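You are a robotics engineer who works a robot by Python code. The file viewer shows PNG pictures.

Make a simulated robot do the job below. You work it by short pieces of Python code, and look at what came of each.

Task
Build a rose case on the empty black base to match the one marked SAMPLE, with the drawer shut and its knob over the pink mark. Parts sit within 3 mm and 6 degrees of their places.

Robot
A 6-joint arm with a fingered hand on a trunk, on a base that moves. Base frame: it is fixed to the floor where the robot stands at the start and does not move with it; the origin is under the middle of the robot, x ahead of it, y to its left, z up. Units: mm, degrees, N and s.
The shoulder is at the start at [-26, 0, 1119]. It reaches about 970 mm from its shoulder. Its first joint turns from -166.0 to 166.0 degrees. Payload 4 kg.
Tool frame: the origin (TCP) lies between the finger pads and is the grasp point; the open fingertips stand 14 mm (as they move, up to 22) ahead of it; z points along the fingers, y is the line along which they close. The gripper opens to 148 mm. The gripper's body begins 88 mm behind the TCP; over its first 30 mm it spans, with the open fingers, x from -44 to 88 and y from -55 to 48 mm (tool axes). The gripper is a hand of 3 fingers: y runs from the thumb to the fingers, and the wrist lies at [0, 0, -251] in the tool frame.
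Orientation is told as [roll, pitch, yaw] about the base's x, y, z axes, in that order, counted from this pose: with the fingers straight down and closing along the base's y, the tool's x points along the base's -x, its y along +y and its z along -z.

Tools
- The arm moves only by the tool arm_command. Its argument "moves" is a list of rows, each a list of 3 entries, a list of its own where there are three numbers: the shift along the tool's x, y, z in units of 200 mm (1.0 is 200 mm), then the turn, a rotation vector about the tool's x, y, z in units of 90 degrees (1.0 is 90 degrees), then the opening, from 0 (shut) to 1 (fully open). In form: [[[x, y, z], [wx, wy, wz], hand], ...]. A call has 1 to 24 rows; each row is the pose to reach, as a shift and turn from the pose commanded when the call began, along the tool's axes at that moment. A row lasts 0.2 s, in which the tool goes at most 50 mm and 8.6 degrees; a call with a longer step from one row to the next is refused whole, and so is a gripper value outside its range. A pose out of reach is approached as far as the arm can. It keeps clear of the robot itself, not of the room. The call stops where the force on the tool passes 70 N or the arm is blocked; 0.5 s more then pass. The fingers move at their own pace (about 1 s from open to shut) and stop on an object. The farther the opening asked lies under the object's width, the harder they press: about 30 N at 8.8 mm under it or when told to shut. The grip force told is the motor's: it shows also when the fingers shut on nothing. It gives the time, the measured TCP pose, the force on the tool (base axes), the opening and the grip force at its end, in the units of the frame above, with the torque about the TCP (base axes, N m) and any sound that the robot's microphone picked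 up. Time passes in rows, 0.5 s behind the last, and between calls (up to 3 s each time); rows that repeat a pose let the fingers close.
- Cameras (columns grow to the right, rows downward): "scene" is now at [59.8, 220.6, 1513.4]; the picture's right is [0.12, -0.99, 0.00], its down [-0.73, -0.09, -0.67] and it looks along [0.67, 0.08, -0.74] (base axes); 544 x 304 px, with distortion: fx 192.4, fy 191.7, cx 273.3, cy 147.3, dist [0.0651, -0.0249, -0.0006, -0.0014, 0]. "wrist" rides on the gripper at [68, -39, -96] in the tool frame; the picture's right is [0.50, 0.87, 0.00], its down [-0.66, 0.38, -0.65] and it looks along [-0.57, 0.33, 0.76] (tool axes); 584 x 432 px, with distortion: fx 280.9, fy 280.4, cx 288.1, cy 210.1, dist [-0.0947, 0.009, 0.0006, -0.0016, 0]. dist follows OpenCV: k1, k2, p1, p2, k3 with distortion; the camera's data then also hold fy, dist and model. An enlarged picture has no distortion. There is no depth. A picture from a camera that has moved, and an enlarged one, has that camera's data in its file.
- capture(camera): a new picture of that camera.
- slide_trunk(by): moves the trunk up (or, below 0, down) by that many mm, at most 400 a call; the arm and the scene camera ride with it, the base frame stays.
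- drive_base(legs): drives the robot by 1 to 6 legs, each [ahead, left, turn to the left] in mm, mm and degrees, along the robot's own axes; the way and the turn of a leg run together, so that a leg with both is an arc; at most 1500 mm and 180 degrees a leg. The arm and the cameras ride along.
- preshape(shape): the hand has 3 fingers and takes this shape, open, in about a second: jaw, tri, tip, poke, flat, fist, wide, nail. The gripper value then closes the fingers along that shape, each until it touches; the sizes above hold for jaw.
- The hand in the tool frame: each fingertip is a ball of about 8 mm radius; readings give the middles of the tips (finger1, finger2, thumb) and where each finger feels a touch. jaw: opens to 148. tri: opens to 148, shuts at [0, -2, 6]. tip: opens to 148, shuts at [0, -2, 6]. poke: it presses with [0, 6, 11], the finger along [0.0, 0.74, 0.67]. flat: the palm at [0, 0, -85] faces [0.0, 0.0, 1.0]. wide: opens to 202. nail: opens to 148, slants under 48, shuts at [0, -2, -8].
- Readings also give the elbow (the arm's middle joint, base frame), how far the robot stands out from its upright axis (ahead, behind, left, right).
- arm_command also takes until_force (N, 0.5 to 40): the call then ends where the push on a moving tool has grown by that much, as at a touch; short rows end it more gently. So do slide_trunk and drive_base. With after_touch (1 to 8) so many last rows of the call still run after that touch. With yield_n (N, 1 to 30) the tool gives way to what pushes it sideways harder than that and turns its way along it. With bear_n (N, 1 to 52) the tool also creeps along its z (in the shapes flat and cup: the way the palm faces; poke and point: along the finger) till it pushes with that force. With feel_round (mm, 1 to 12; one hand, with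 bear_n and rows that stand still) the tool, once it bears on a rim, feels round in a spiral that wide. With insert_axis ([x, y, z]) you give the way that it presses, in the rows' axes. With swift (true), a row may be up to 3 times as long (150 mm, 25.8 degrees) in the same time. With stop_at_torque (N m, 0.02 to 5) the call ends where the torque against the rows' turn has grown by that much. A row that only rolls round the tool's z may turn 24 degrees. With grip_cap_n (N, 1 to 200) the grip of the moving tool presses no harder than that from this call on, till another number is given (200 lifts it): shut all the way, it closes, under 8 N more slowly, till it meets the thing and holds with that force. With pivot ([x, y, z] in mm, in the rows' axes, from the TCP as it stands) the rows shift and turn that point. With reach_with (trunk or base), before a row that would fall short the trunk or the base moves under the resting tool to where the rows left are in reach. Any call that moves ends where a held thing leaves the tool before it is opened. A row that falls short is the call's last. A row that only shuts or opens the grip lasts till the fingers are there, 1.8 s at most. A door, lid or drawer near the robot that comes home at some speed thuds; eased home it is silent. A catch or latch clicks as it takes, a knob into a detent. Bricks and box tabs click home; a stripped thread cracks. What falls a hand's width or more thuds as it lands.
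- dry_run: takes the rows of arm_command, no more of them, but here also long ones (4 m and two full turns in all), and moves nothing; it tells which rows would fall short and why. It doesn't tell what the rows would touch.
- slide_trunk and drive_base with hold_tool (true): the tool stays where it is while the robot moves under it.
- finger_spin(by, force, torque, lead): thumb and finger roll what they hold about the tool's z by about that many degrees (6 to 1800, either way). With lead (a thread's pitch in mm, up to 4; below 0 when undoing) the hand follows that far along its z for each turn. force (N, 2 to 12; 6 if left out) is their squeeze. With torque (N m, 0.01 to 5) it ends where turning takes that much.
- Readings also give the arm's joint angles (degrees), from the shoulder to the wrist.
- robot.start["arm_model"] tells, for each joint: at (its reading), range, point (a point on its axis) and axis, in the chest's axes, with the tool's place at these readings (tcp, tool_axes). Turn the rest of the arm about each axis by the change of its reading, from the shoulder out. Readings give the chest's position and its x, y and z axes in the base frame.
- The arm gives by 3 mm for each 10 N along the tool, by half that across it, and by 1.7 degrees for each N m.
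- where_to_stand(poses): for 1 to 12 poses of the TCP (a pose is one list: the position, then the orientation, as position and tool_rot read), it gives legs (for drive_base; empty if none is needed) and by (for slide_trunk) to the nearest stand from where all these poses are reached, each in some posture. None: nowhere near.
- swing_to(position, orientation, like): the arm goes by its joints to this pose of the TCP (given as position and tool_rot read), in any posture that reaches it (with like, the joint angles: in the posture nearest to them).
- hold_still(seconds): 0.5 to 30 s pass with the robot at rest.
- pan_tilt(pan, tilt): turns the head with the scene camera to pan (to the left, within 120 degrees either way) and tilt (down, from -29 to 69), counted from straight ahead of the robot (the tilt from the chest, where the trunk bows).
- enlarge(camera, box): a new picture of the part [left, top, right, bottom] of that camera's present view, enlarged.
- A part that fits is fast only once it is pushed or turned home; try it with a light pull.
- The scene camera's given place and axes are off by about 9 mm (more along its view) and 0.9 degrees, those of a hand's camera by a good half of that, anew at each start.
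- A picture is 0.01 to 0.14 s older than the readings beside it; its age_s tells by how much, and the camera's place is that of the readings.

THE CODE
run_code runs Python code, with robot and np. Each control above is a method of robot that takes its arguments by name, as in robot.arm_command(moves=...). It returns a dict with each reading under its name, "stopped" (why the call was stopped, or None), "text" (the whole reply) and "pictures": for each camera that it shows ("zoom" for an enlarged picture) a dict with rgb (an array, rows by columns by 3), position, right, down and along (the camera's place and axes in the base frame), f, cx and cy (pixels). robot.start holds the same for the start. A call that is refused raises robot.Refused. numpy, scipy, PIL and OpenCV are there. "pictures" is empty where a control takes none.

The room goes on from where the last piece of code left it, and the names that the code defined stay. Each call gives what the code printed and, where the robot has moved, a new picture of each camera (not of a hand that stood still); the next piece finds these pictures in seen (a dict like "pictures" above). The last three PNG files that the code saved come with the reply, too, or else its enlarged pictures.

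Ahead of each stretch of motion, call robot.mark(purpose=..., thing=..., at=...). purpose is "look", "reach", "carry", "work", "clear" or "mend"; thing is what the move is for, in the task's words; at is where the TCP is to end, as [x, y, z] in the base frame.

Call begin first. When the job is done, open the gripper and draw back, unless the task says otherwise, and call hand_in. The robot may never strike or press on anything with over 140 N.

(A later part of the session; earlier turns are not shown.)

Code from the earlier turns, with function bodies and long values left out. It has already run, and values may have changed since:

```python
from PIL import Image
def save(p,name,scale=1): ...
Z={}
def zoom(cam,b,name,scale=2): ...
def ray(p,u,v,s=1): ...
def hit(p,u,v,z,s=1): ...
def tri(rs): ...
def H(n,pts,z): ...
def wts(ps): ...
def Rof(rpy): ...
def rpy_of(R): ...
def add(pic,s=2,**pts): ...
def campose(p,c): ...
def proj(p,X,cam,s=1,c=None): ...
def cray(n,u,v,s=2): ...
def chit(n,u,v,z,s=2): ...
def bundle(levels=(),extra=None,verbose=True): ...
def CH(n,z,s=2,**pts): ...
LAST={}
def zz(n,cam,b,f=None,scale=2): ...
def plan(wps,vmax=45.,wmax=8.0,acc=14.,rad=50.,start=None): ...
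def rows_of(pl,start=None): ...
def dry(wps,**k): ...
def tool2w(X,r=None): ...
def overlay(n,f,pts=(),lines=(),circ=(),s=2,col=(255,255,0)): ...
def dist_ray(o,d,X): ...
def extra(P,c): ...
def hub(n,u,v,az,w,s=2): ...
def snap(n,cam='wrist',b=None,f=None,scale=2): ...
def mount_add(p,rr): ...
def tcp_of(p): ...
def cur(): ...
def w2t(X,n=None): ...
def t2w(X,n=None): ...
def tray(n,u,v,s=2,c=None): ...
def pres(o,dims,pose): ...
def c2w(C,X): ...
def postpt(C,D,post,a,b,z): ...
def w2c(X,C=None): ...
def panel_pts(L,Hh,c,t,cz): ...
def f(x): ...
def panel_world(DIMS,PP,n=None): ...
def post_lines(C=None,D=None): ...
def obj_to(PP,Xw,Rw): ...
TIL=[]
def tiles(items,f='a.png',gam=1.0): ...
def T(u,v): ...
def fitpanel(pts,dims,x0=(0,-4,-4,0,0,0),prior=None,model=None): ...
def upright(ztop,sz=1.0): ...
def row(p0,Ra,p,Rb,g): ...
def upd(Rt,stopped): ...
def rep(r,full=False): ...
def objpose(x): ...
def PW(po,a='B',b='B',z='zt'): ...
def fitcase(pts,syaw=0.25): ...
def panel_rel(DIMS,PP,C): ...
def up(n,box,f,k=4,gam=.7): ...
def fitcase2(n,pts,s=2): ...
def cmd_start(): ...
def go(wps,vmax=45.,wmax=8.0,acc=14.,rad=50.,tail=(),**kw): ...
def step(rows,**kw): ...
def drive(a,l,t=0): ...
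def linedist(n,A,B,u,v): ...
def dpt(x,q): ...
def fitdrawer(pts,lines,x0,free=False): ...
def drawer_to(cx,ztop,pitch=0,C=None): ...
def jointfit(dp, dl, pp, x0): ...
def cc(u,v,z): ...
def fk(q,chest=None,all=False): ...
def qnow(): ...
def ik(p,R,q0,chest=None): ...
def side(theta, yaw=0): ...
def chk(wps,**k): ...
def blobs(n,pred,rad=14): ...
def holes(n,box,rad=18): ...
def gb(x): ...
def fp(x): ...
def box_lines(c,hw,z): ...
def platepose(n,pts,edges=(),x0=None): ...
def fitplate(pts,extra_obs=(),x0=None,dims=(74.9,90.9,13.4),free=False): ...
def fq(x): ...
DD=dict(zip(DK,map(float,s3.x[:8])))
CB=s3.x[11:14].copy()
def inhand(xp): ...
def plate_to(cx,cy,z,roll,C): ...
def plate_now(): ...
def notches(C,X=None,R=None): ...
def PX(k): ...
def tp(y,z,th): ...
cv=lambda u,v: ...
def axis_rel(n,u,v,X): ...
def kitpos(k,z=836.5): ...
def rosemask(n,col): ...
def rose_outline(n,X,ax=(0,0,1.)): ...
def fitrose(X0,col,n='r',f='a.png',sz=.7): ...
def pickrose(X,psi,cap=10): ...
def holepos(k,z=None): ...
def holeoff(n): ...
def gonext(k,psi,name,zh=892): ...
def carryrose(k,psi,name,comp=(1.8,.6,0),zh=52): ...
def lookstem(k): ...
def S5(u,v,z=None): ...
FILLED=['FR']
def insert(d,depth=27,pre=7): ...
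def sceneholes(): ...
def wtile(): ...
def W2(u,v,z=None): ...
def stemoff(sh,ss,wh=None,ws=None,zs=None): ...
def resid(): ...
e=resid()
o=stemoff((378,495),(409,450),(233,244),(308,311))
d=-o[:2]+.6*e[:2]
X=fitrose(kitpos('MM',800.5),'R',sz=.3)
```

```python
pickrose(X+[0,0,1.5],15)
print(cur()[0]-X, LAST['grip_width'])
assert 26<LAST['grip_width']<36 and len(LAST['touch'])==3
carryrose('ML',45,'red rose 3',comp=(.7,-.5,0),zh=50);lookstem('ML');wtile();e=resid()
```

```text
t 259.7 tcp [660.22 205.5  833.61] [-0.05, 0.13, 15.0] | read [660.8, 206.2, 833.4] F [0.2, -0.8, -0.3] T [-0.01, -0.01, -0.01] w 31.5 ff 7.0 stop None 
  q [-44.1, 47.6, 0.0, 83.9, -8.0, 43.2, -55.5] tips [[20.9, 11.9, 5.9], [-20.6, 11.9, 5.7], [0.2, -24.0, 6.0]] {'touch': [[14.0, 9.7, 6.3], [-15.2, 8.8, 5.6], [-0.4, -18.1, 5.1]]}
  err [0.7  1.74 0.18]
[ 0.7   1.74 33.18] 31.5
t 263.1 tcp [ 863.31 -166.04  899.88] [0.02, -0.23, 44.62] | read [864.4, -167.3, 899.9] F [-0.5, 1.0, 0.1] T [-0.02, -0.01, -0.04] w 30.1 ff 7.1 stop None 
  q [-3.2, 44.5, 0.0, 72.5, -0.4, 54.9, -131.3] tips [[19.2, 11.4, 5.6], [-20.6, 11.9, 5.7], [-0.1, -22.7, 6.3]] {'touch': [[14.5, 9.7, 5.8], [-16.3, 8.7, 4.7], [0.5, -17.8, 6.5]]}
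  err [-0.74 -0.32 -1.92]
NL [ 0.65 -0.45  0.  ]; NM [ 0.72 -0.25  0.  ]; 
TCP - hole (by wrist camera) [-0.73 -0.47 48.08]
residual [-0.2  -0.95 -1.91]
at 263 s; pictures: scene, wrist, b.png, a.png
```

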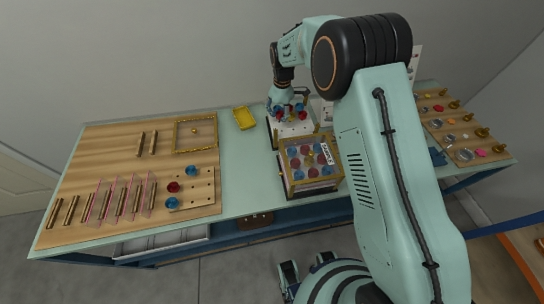

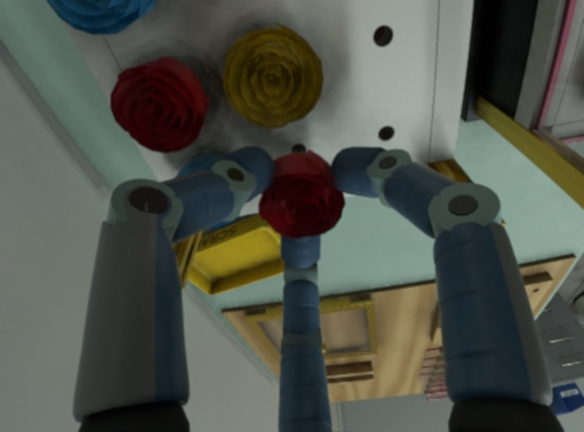

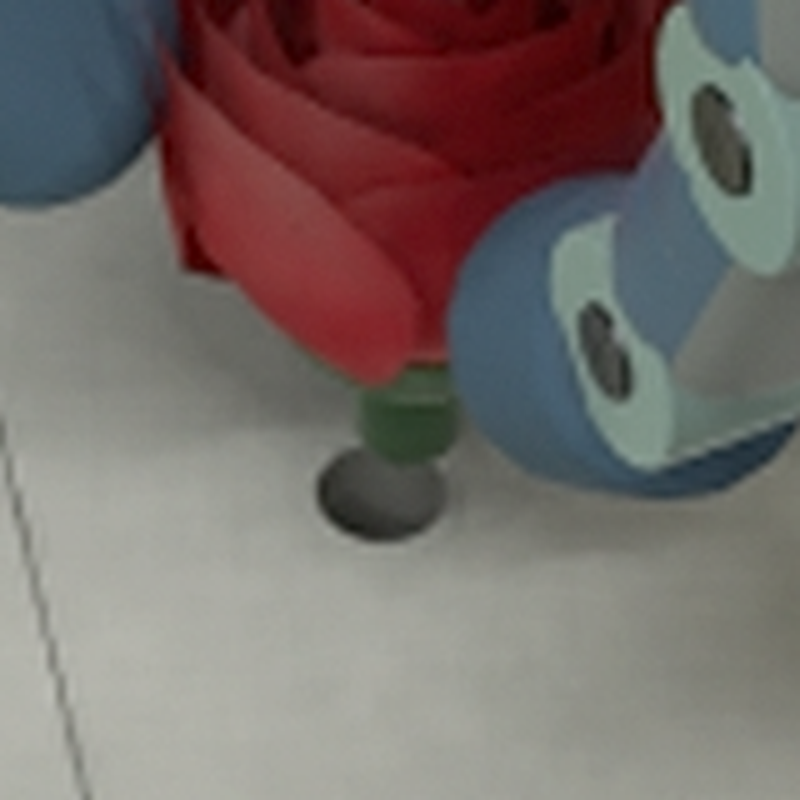

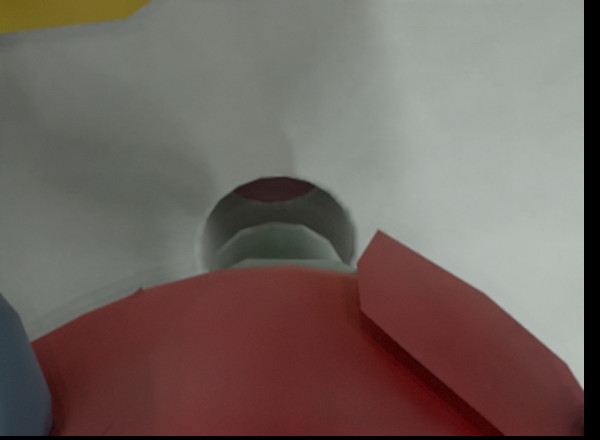

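```python
o=stemoff((382,494),(410,428),(277,248),(277,282));d=-o[:2]+.6*e[:2];print(d)
insert(d,depth=24,pre=3);lookstem('ML')
```

```text
scene [-0.27 -1.67  6.75] wrist [-0.22 -1.63  6.75]
[0.13 1.08]
t 265.2 tcp [ 864.63 -166.87  881.37] [-0.0, -0.31, 44.62] | read [864.8, -166.8, 880.3] F [-0.2, 0.0, 1.7] T [0.03, 0.0, -0.02] w 30.7 ff 8.5 stop stopped in row 7: the force on the tool changed by as much as was asked; the commanded pose now lies on the row's line, as far along as the tool got 
  q [-3.3, 46.3, 0.0, 72.4, -0.4, 53.2, -131.2] tips [[19.2, 11.4, 5.6], [-19.5, 12.5, 4.4], [-0.1, -22.7, 6.3]] {'touch': [[15.0, 7.8, 6.4], [-15.3, 8.5, 5.7], [-0.2, -17.9, 5.9]]}
TCP - hole (reading) [ 1.28 -1.65 29.57]
at 265 s; pictures: scene, wrist, b.png
```

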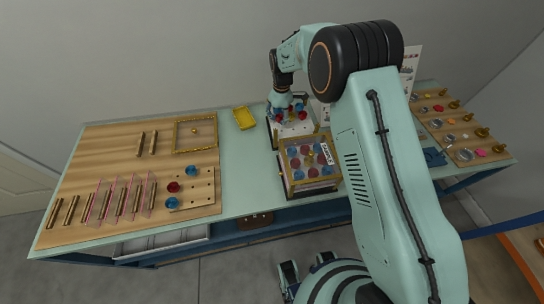

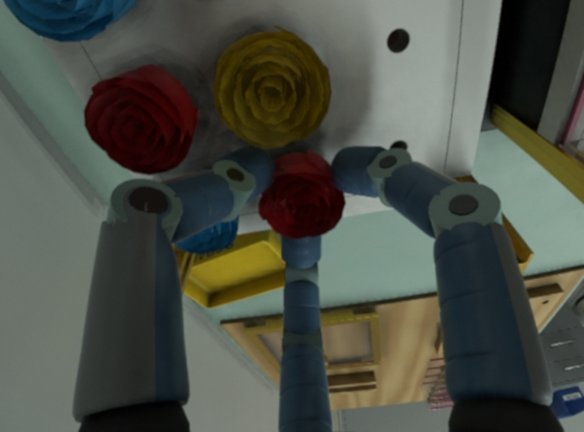

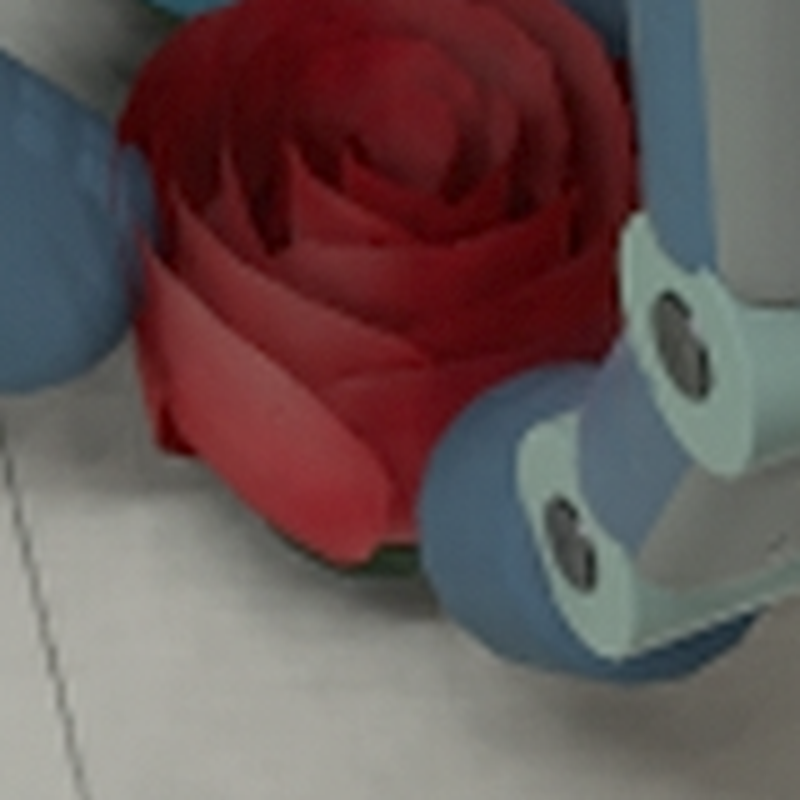

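```python
FILLED.append('ML')
gonext('FM',30,'blue rose 3')
X=fitrose(kitpos('FM',800.5),'B',sz=.3)
```

```text
t 266.8 tcp [ 863.07 -166.97  892.71] [-0.11, -0.33, 44.63] | read [863.1, -165.5, 892.4] F [0.4, -0.6, 0.1] T [-0.04, 0.0, 0.01] w 45.0 ff 0.0 stop None 
  q [-3.4, 45.0, 0.0, 72.8, -0.4, 54.0, -131.1] tips [[26.8, 14.6, 6.5], [-26.2, 15.7, 5.5], [-0.3, -30.5, 5.7]] {}
t 270.0 tcp [715.57 202.75 894.88] [-0.21, 0.07, 30.13] | read [715.2, 202.6, 893.3] F [-0.5, -0.1, 0.4] T [0.01, 0.0, -0.02] w 46.4 ff 0.1 stop None 
  q [-41.0, 46.9, 0.0, 72.6, -6.6, 54.9, -75.8] tips [[26.8, 14.6, 6.5], [-26.9, 15.0, 5.8], [-0.1, -30.8, 5.7]] {}
  err [ 0.58 -1.16  2.88]
rose [715.96 203.51 800.43] off [ 0.96 -0.41 -0.07] n 235 rms 2.8
at 270 s; pictures: scene, wrist, a.png
```

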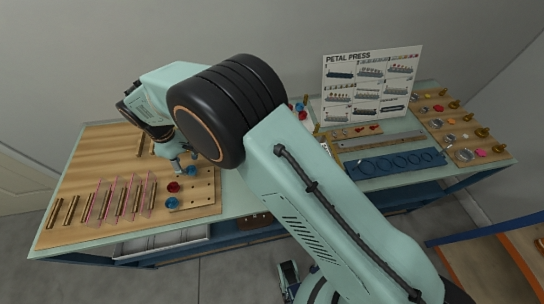

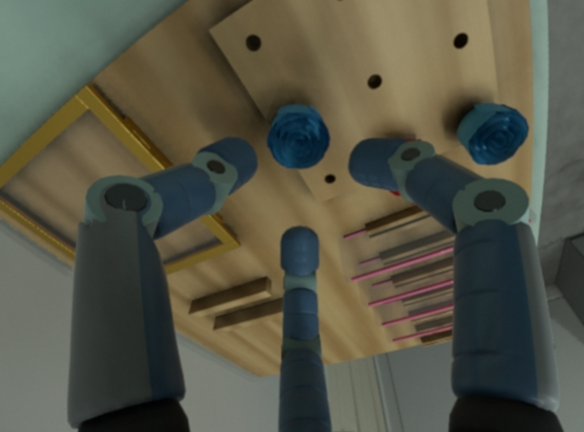

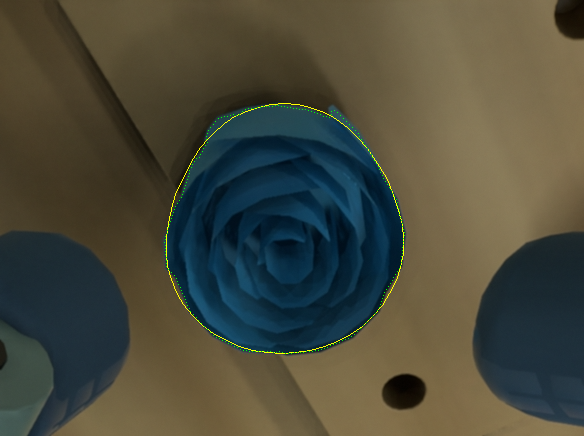

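```python
pickrose(X+[0,0,1],30)
print(cur()[0]-X, LAST['grip_width'])
assert 26<LAST['grip_width']<36 and len(LAST['touch'])==3
carryrose('NR',30,'blue rose 3',comp=(.7,-.7,0),zh=51);lookstem('NR');wtile();e=resid()
```

```text
t 272.5 tcp [715.72 202.68 832.46] [-0.28, 0.12, 30.25] | read [716.1, 204.0, 833.0] F [-0.5, 0.0, -0.2] T [-0.03, -0.05, 0.01] w 34.0 ff 10.3 stop None 
  q [-40.5, 52.7, 0.0, 72.1, -7.0, 49.5, -75.5] tips [[20.9, 12.2, 5.7], [-20.7, 12.0, 4.8], [0.0, -23.8, 5.0]] {'touch': [[16.5, 9.8, 5.5], [-16.5, 9.2, 4.9], [1.8, -17.1, 4.9]]}
  err [-0.24 -0.82 -0.46]
[-0.24 -0.82 32.04] 34.0
t 276.2 tcp [ 809.41 -264.65  905.11] [0.21, -0.14, 30.15] | read [808.1, -264.3, 904.7] F [0.3, 0.0, 0.3] T [-0.02, -0.02, 0.0] w 34.2 ff 9.8 stop None 
  q [6.4, 37.0, 0.0, 87.1, 1.4, 48.2, -127.6] tips [[20.7, 12.2, 5.5], [-20.5, 12.1, 5.4], [0.0, -23.8, 5.0]] {'touch': [[14.6, 9.9, 5.1], [-16.3, 8.5, 5.3], [1.5, -16.9, 5.4]]}
  err [-0.86 -0.71  2.31]
NL [2.68 0.23 0.  ]; NM [-2.89 -5.31  0.  ]; 
TCP - hole (by wrist camera) [-0.05  1.13 53.31]
residual [-1.52 -0.54  2.11]
at 276 s; pictures: scene, wrist, b.png, a.png
```

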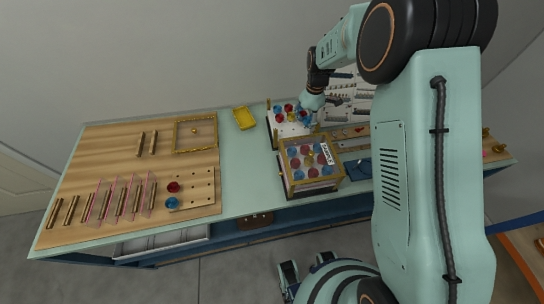

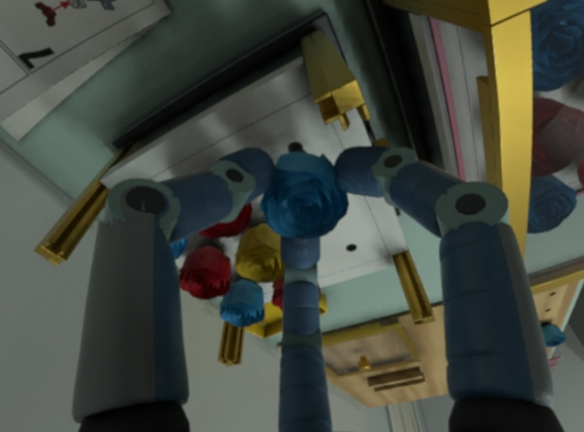

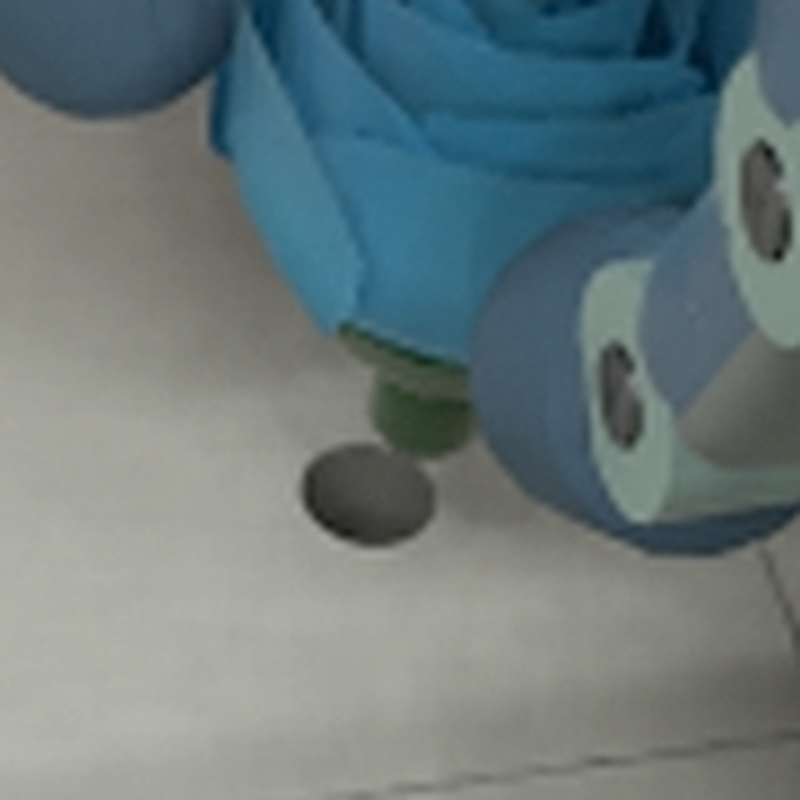

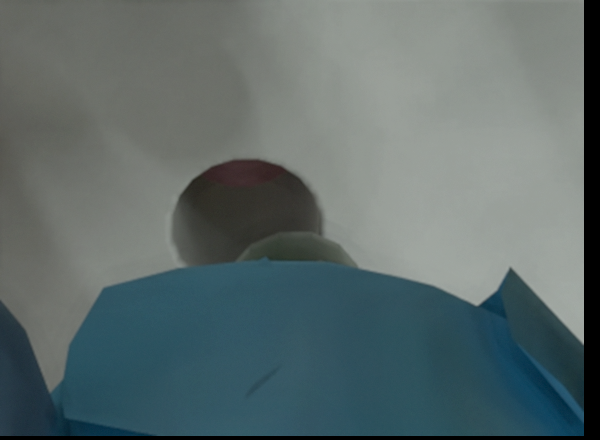

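```python
o=stemoff((369,495),(421,420),(247,228),(297,292));d=-o[:2]+.6*e[:2];print(d)
insert(d,depth=27,pre=5.5);lookstem('NR')
```

```text
scene [-3.43 -0.77 11.67] wrist [-3.43 -0.77 11.67]
[2.52 0.45]
t 277.7 tcp [ 812.06 -262.37  892.47] [0.18, -0.03, 30.16] | read [811.6, -261.2, 893.3] F [0.1, -0.2, 2.2] T [-0.01, 0.02, 0.02] w 33.8 ff 9.6 stop stopped in row 5: the force on the tool changed by as much as was asked; the commanded pose now lies on the row's line, as far along as the tool got 
  q [6.1, 38.5, 0.0, 86.2, 1.3, 47.5, -127.2] tips [[20.9, 11.4, 5.2], [-20.5, 12.1, 5.4], [0.0, -23.8, 5.0]] {'touch': [[14.6, 10.0, 5.4], [-15.9, 7.0, 4.2], [1.5, -18.1, 4.7]]}
NL [ 0.41 -2.64  0.  ]; 
TCP - hole (by wrist camera) [ 2.08  3.51 40.67]
at 278 s; pictures: scene, wrist, b.png
```

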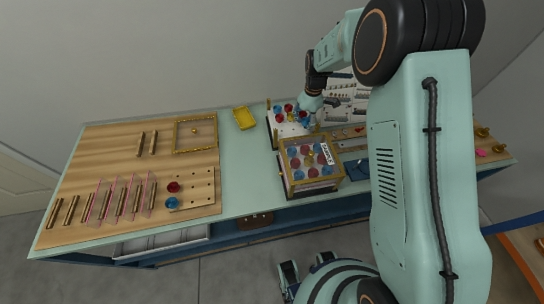

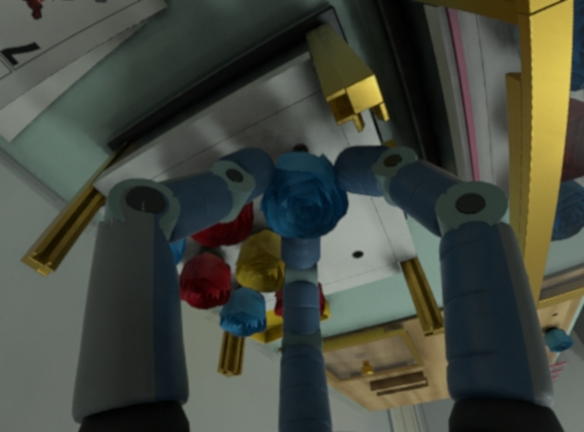

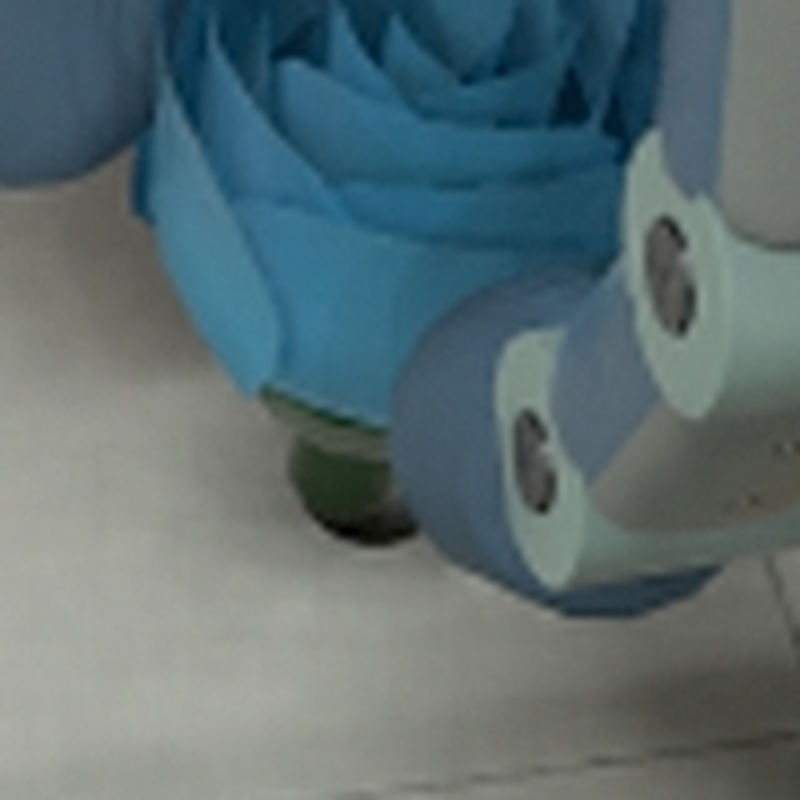

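```python
d=S5(369,495)-S5(341,484);print(d)
r=step([(d*.4,None),(d*.8,None)]+[(d,None)]*11,bear_n=3)
lookstem('NR')
```

```text
[-1.31 -1.58  0.  ]
t 280.7 tcp [ 811.49 -262.58  882.97] [0.14, -0.06, 30.2] | read [811.8, -262.9, 883.2] F [0.4, 0.7, -0.6] T [-0.02, 0.01, 0.0] w 33.2 ff 10.2 stop None 
  q [6.2, 39.3, 0.0, 86.7, 1.3, 46.3, -127.3] tips [[20.4, 11.9, 4.8], [-20.1, 11.0, 5.4], [0.0, -23.8, 5.0]] {'mean force': [0.02, -0.19, 0.05], 'touch': [[15.0, 10.1, 4.4], [-15.3, 7.8, 5.1], [0.6, -18.2, 5.3]]}
NL [ 0.96 -1.38  0.  ]; 
TCP - hole (by wrist camera) [ 0.96  2.04 31.17]
at 281 s; pictures: scene, wrist, b.png
```

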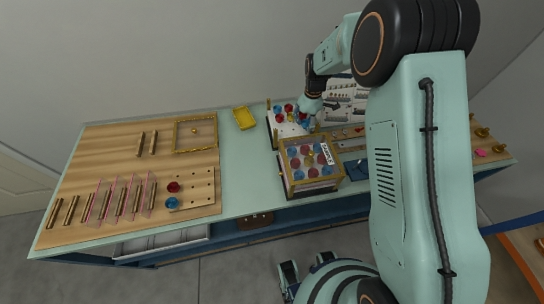

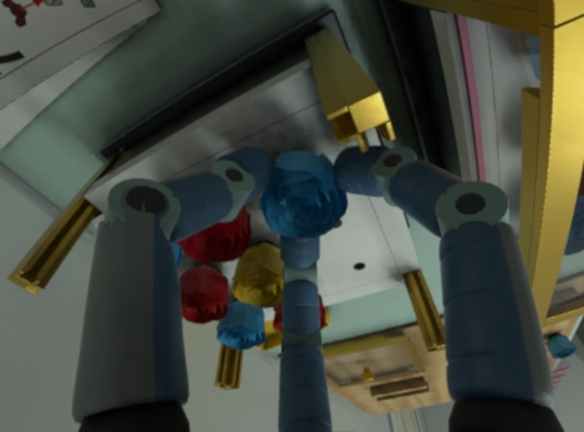

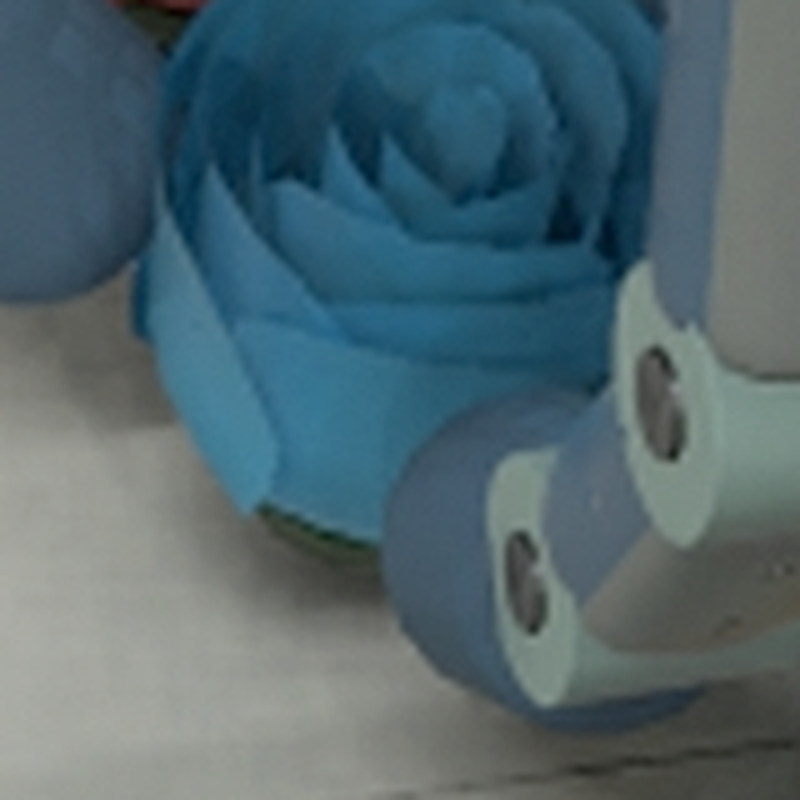

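```python
r=step([([0,0,-2.5],None),([0,0,-5],None),([0,0,-7],None)],until_force=3.5)
h=cur()[0]-holepos('NR');print(h)
snap('w50','wrist',None,'b.png',1)
if h[2]<29.5:
    FILLED.append('NR')
    gonext('ML',65,'red rose 4')
    X=fitrose(kitpos('ML',800.5),'R',sz=.3)
```

```text
t 281.9 tcp [ 810.47 -263.38  880.36] [0.13, -0.06, 30.22] | read [810.3, -262.2, 879.1] F [0.9, -0.9, 1.3] T [0.0, -0.01, 0.01] w 33.8 ff 10.2 stop stopped in row 3: the force on the tool changed by as much as was asked; the commanded pose now lies on the row's line, as far along as the tool got 
  q [6.2, 39.6, 0.0, 86.8, 1.3, 45.9, -127.3] tips [[20.4, 11.9, 4.8], [-20.1, 11.0, 5.4], [0.0, -23.8, 5.0]] {'touch': [[15.1, 9.8, 4.6], [-15.4, 8.0, 4.3], [1.0, -18.3, 5.3]]}
[ 0.9  -0.14 28.56]
t 283.6 tcp [ 809.31 -262.34  894.33] [0.1, 0.04, 30.17] | read [808.3, -263.6, 892.3] F [-0.4, -0.1, 0.0] T [0.02, -0.03, 0.0] w 45.7 ff 0.0 stop None 
  q [6.2, 38.2, 0.0, 86.9, 1.3, 47.1, -127.4] tips [[26.4, 14.9, 5.4], [-26.3, 15.6, 5.1], [-0.1, -29.3, 6.4]] {}
t 287.5 tcp [662.85 261.58 889.48] [0.21, 0.22, 64.89] | read [662.8, 261.6, 889.5] F [-0.7, -1.0, -0.1] T [0.01, -0.01, -0.01] w 47.5 ff 0.0 stop None 
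  q [-48.1, 48.3, 0.0, 71.7, -7.1, 55.1, -103.0] tips [[27.3, 15.0, 6.3], [-27.1, 14.8, 5.4], [-0.4, -31.0, 5.5]] {}
  err [ 3.16  0.99 -2.52]
rose [661.09 258.5  800.25] off [ 1.41 -2.1  -0.25] n 248 rms 2.8
at 287 s; pictures: scene, wrist, b.png, a.png
```

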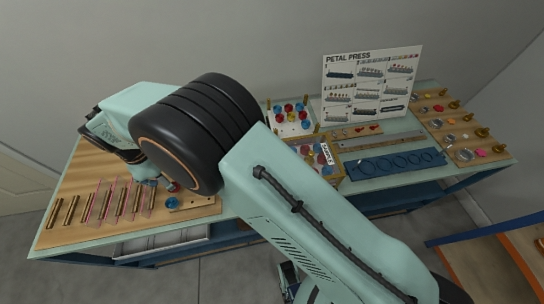

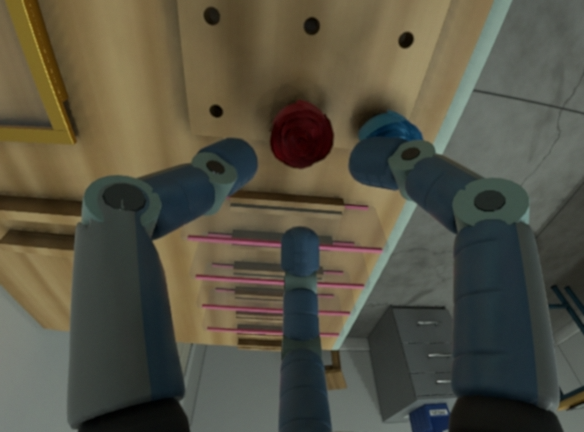

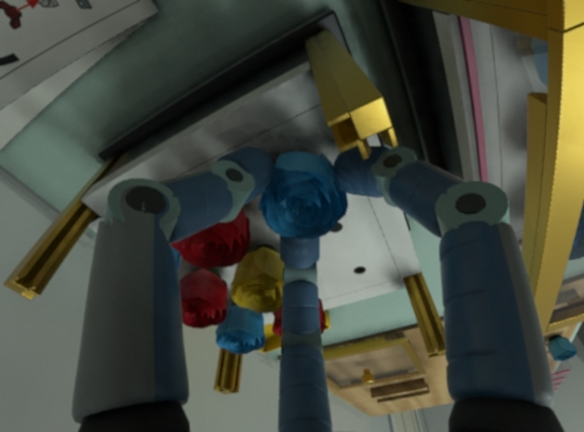

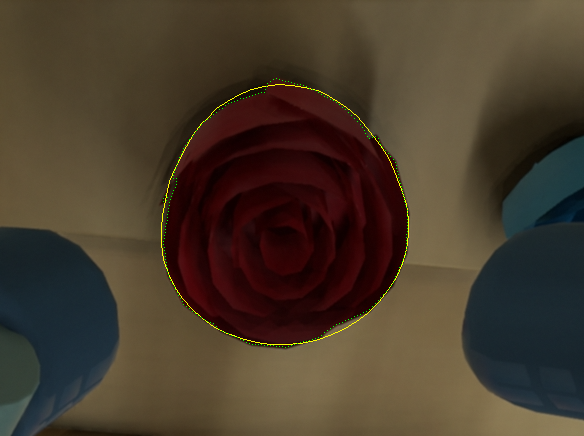

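```python
snap('wp1','wrist');snap('wp1a','wrist',[170,170,290,259]);snap('wp1b','wrist',[300,180,420,269])
pickrose(X+[0,.5,1.5],65)
print(cur()[0]-X, LAST['grip_width'])
assert 26<LAST['grip_width']<36 and len(LAST['touch'])==3
snap('wp2','wrist')
carryrose('NM',45,'red rose 4',comp=(.7,-.3,0),zh=50);lookstem('NM');wtile();e=resid()
```

```text
t 290.0 tcp [662.52 258.4  832.53] [0.18, 0.08, 64.73] | read [661.9, 259.2, 832.8] F [-0.5, 0.0, -0.6] T [0.04, 0.0, 0.0] w 33.7 ff 10.0 stop None 
  q [-47.5, 53.2, 0.0, 72.4, -7.6, 49.4, -102.8] tips [[19.6, 11.0, 4.9], [-20.8, 10.6, 5.4], [-0.1, -23.5, 4.8]] {'touch': [[14.1, 8.4, 5.3], [-15.9, 8.6, 5.8], [1.2, -18.1, 4.6]]}
  err [ 1.43 -0.6  -0.72]
[ 1.43 -0.1  32.28] 33.7
t 293.6 tcp [ 813.26 -214.03  902.03] [0.12, 0.05, 44.92] | read [813.9, -214.1, 900.9] F [1.2, 0.1, 0.4] T [0.0, -0.02, -0.01] w 34.1 ff 10.1 stop None 
  q [1.2, 37.4, 0.0, 86.7, 0.2, 48.1, -136.3] tips [[19.6, 11.0, 4.9], [-19.3, 11.4, 4.9], [-0.1, -23.5, 4.8]] {'touch': [[14.6, 8.2, 4.5], [-16.2, 8.2, 4.8], [1.2, -18.6, 5.2]]}
  err [ 1.08 -0.46  0.23]
NL [3.99 5.27 0.  ]; 
TCP - hole (by wrist camera) [-2.21 -6.02 50.23]
residual [ 1.4  -0.49 -0.34]
at 294 s; pictures: scene, wrist, b.png, a.png
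```

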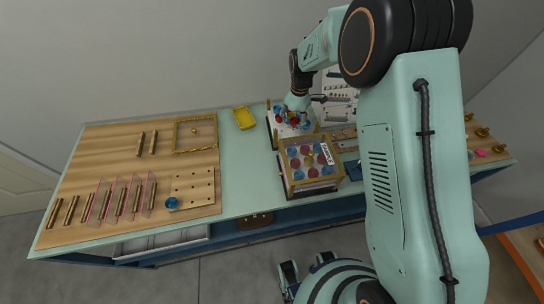

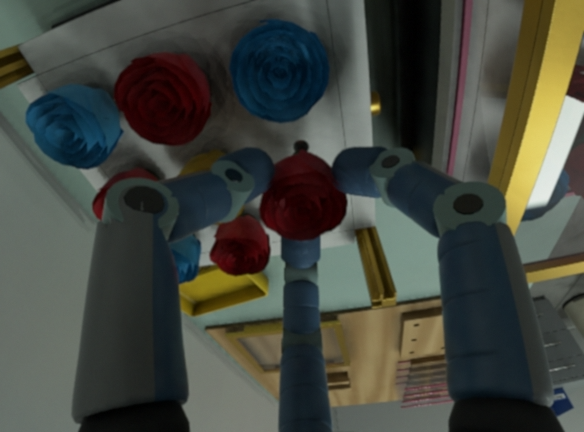

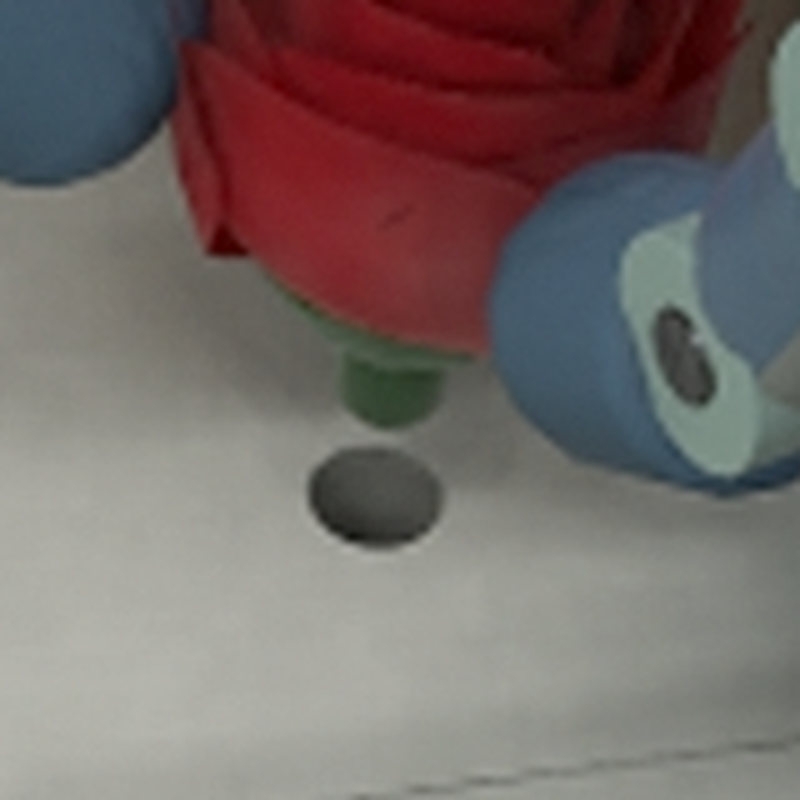

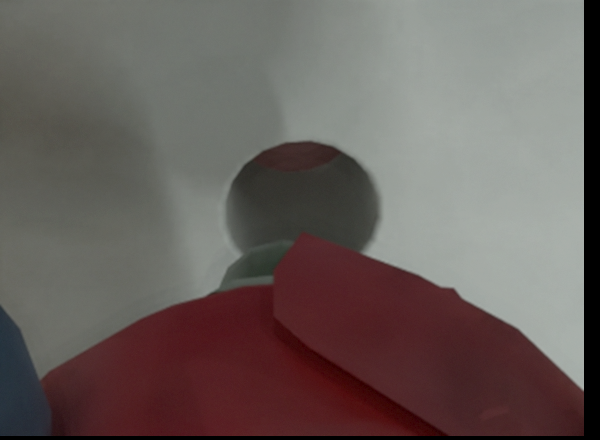

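```python
o=stemoff((376,497),(391,391),(302,211),(284,299));d=-o[:2]+.6*e[:2];print(d)
insert(d,depth=26,pre=5);lookstem('NM')
```

```text
scene [ 1.08 -0.35  9.79] wrist [ 1.4  -0.11  9.79]
[-0.4  -0.06]
t 295.6 tcp [ 811.56 -214.48  879.13] [0.04, -0.0, 44.88] | read [812.3, -212.3, 878.7] F [-0.3, -0.5, 0.4] T [0.01, -0.04, -0.01] w 34.3 ff 10.3 stop stopped in row 7: the force on the tool changed by as much as was asked; the commanded pose now lies on the row's line, as far along as the tool got 
  q [1.1, 39.3, 0.0, 87.4, 0.1, 45.5, -136.1] tips [[19.6, 11.0, 4.9], [-19.3, 11.4, 4.9], [-0.1, -23.5, 4.8]] {'touch': [[15.4, 8.9, 5.2], [-16.1, 7.8, 4.4], [1.9, -18.6, 4.9]]}
TCP - hole (reading) [ 0.08 -1.21 27.33]
at 296 s; pictures: scene, wrist, b.png
```

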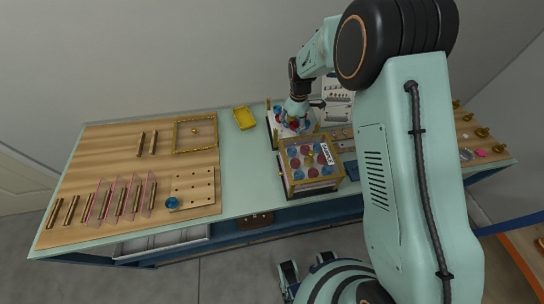

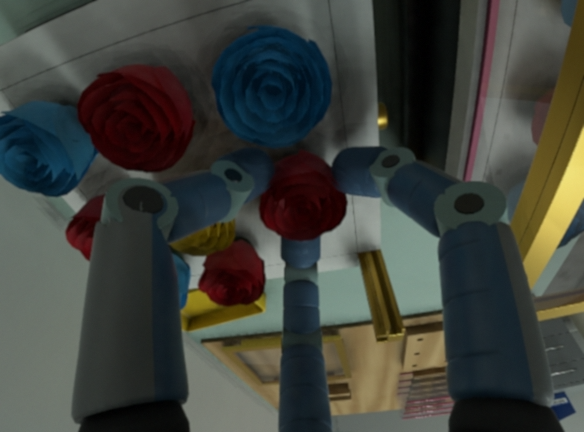

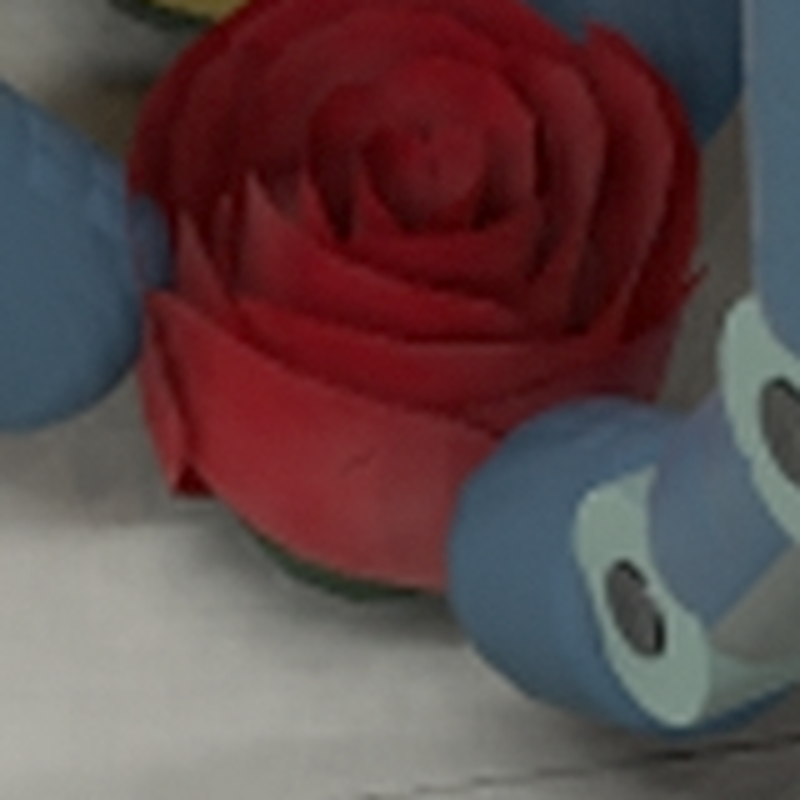

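```python
FILLED.append('NM')
gonext('NL',45,'blue rose 4')
X=fitrose(kitpos('NL',800.5),'B',sz=.3)
snap('wp3','wrist')
```

```text
t 297.3 tcp [ 811.96 -213.55  893.52] [-0.06, -0.05, 44.87] | read [810.8, -212.4, 893.4] F [-0.1, 1.3, 0.5] T [0.03, 0.04, -0.02] w 44.4 ff 0.0 stop None 
  q [1.0, 37.8, 0.0, 87.5, 0.1, 46.8, -136.1] tips [[25.7, 16.2, 5.5], [-25.7, 14.7, 5.9], [0.3, -29.1, 6.3]] {}
t 301.1 tcp [602.18 260.82 892.64] [0.03, 0.15, 44.89] | read [602.4, 261.2, 891.6] F [0.9, -0.6, -1.2] T [-0.02, -0.03, 0.04] w 45.7 ff 0.0 stop None 
  q [-52.5, 43.1, 0.0, 83.2, -8.3, 49.4, -77.4] tips [[27.0, 16.1, 5.1], [-25.7, 14.7, 5.9], [-0.1, -30.7, 5.7]] {}
  err [-1.51 -0.46  0.64]
rose [603.78 260.18 800.29] off [ 0.09 -1.1  -0.21] n 242 rms 3.3
at 301 s; pictures: scene, wrist, a.png
```

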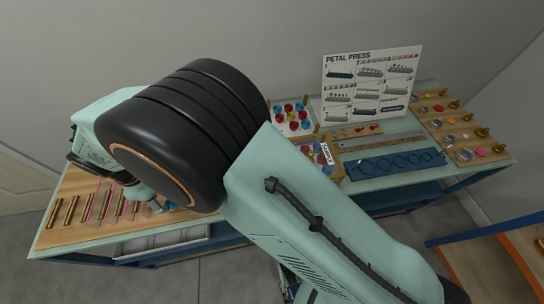

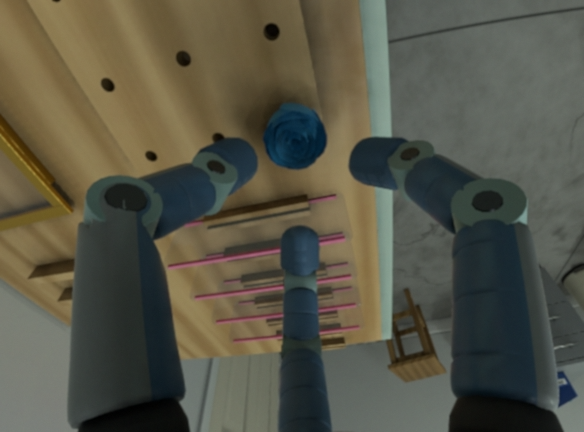

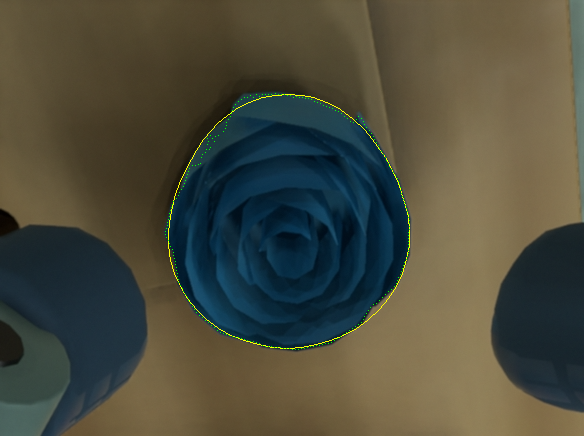

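```python
snap('wp3a','wrist',[150,190,270,279]);snap('wp3b','wrist',[270,180,390,269])
pickrose(X+[0,.3,1.5],45)
print(cur()[0]-X, LAST['grip_width'])
assert 26<LAST['grip_width']<36 and len(LAST['touch'])==3
snap('wp4','wrist')
carryrose('NL',45,'blue rose 4',comp=(.7,-.3,0),zh=50);lookstem('NL');wtile();e=resid()
```

```text
t 303.5 tcp [603.46 261.57 832.99] [-0.02, 0.08, 44.94] | read [603.6, 261.8, 831.3] F [0.9, -0.2, 0.1] T [-0.02, -0.03, 0.01] w 30.9 ff 9.7 stop None 
  q [-51.9, 49.1, 0.0, 82.6, -9.0, 43.8, -76.9] tips [[19.0, 11.5, 5.7], [-20.1, 10.9, 6.2], [-0.4, -23.4, 6.2]] {'touch': [[15.1, 8.4, 5.8], [-14.6, 9.7, 4.7], [-0.1, -18.4, 6.1]]}
  err [-0.31  1.08 -0.3 ]
[-0.31  1.38 32.7 ] 30.9
t 307.1 tcp [ 812.88 -164.73  901.26] [0.13, 0.11, 44.84] | read [812.6, -164.4, 900.0] F [0.2, 0.1, 0.2] T [-0.03, 0.05, 0.0] w 30.8 ff 10.2 stop None 
  q [-3.8, 37.5, 0.0, 86.6, -0.8, 48.1, -130.7] tips [[19.7, 11.2, 5.1], [-18.8, 10.5, 6.4], [-0.4, -23.4, 6.2]] {'touch': [[15.2, 8.6, 5.3], [-15.0, 9.1, 5.5], [0.3, -18.8, 6.5]]}
  err [-1.21 -1.12 -0.54]
TCP - hole (reading) [-0.51 -1.42 49.46]
residual [-1.35 -0.95 -1.17]
at 307 s; pictures: scene, wrist, b.png, a.png
```

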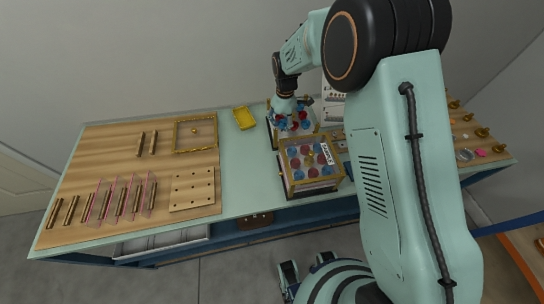

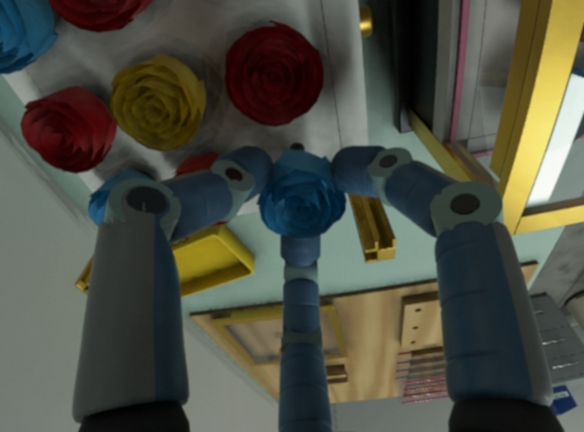

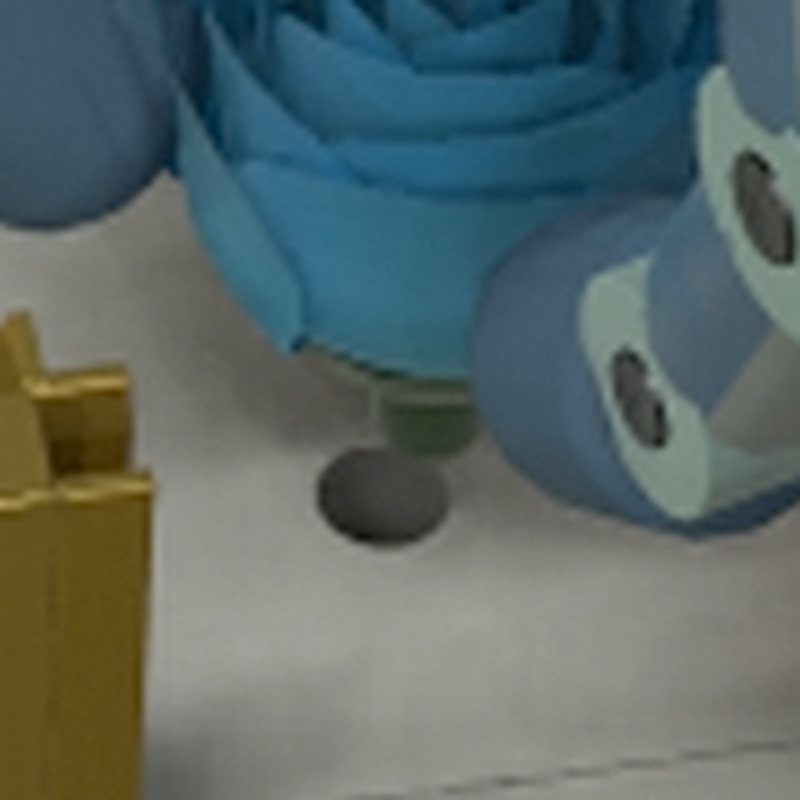

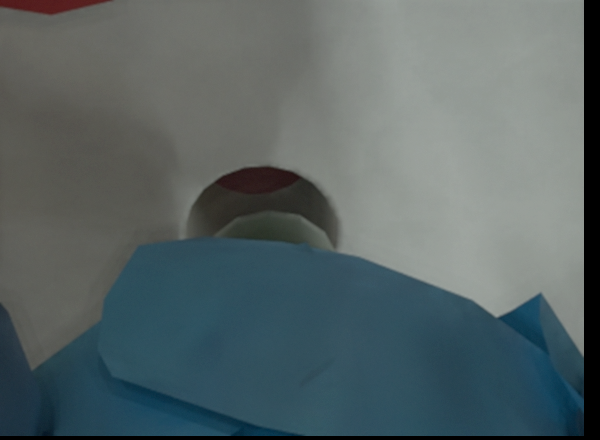

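```python
o=stemoff((384,496),(430,421),(263,236),(272,271));d=-o[:2]+.6*e[:2];print(d)
insert(d,depth=25,pre=3.5);lookstem('NL')
```

```text
scene [-1.02 -2.49  8.57] wrist [-0.88 -2.38  8.57]
[0.14 1.86]
t 309.2 tcp [ 814.31 -161.24  879.85] [0.0, 0.04, 44.99] | read [813.9, -161.4, 879.7] F [0.8, 0.2, 1.1] T [-0.01, 0.01, 0.01] w 30.7 ff 9.9 stop stopped in row 7: the force on the tool changed by as much as was asked; the commanded pose now lies on the row's line, as far along as the tool got 
  q [-4.1, 39.7, 0.0, 86.5, -0.9, 46.0, -130.3] tips [[18.0, 10.4, 5.0], [-20.4, 11.3, 5.4], [-0.7, -23.7, 5.6]] {'touch': [[15.2, 7.5, 6.0], [-14.5, 8.1, 6.7], [0.1, -17.9, 5.4]]}
TCP - hole (reading) [ 0.92  2.07 28.05]
at 309 s; pictures: scene, wrist, b.png
```

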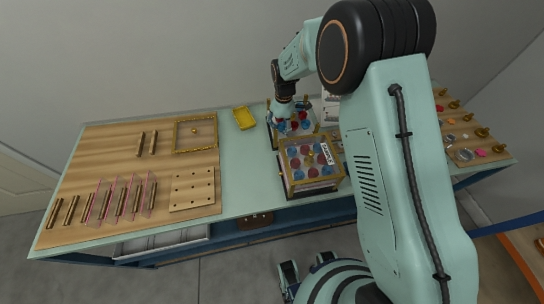

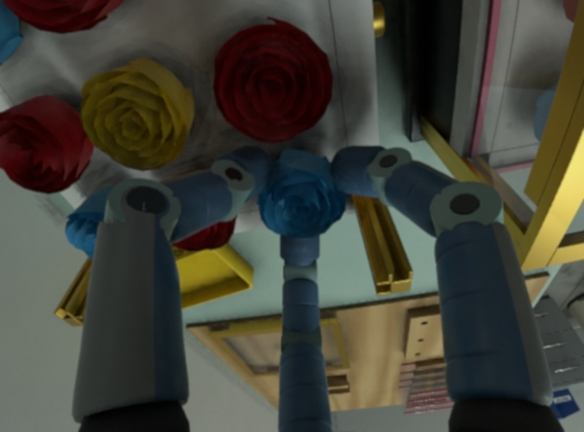

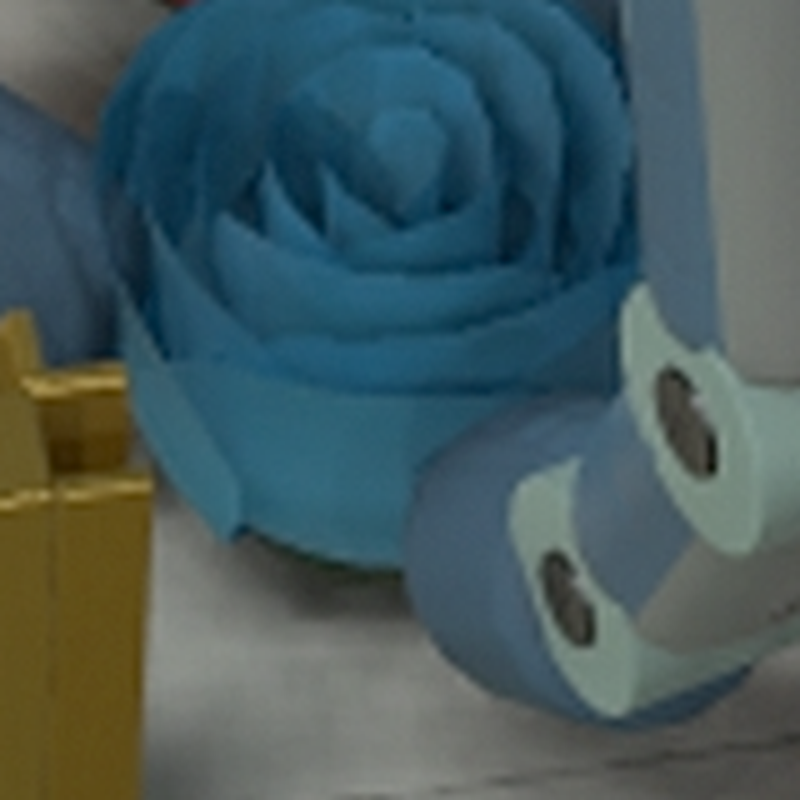

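```python
FILLED.append('NL')
print(DD,CB)
def mos(ns,f,gam=.7):
    TIL.clear();M=np.zeros((440*((len(ns)+1)//2),1200,3),np.uint8)
    for i,n in enumerate(ns):
        im=np.clip((Z[n]['rgb']/255.)**gam*255,0,255).astype(np.uint8);x0,y0=600*(i%2),440*(i//2);M[y0:y0+im.shape[0],x0:x0+im.shape[1]]=im;TIL.append((n,x0,y0))
    Image.fromarray(M).save(f)
mos(['wp1a','wp1b','wp3a','wp3b'],'a.png')
```

```text
{'Hs': 90.5690052643664, 'zt': 907.950352982923, 'zb': 793.2642127246125, 'B': 8.416354848785366, 'W': 14.537677245027869, 'I': 9.536364927025856, 'r1': 2.5019010669203645, 'r2': 6.856041271306534} [ 861.15 -214.46   -2.02]
at 309 s; pictures: a.png
```

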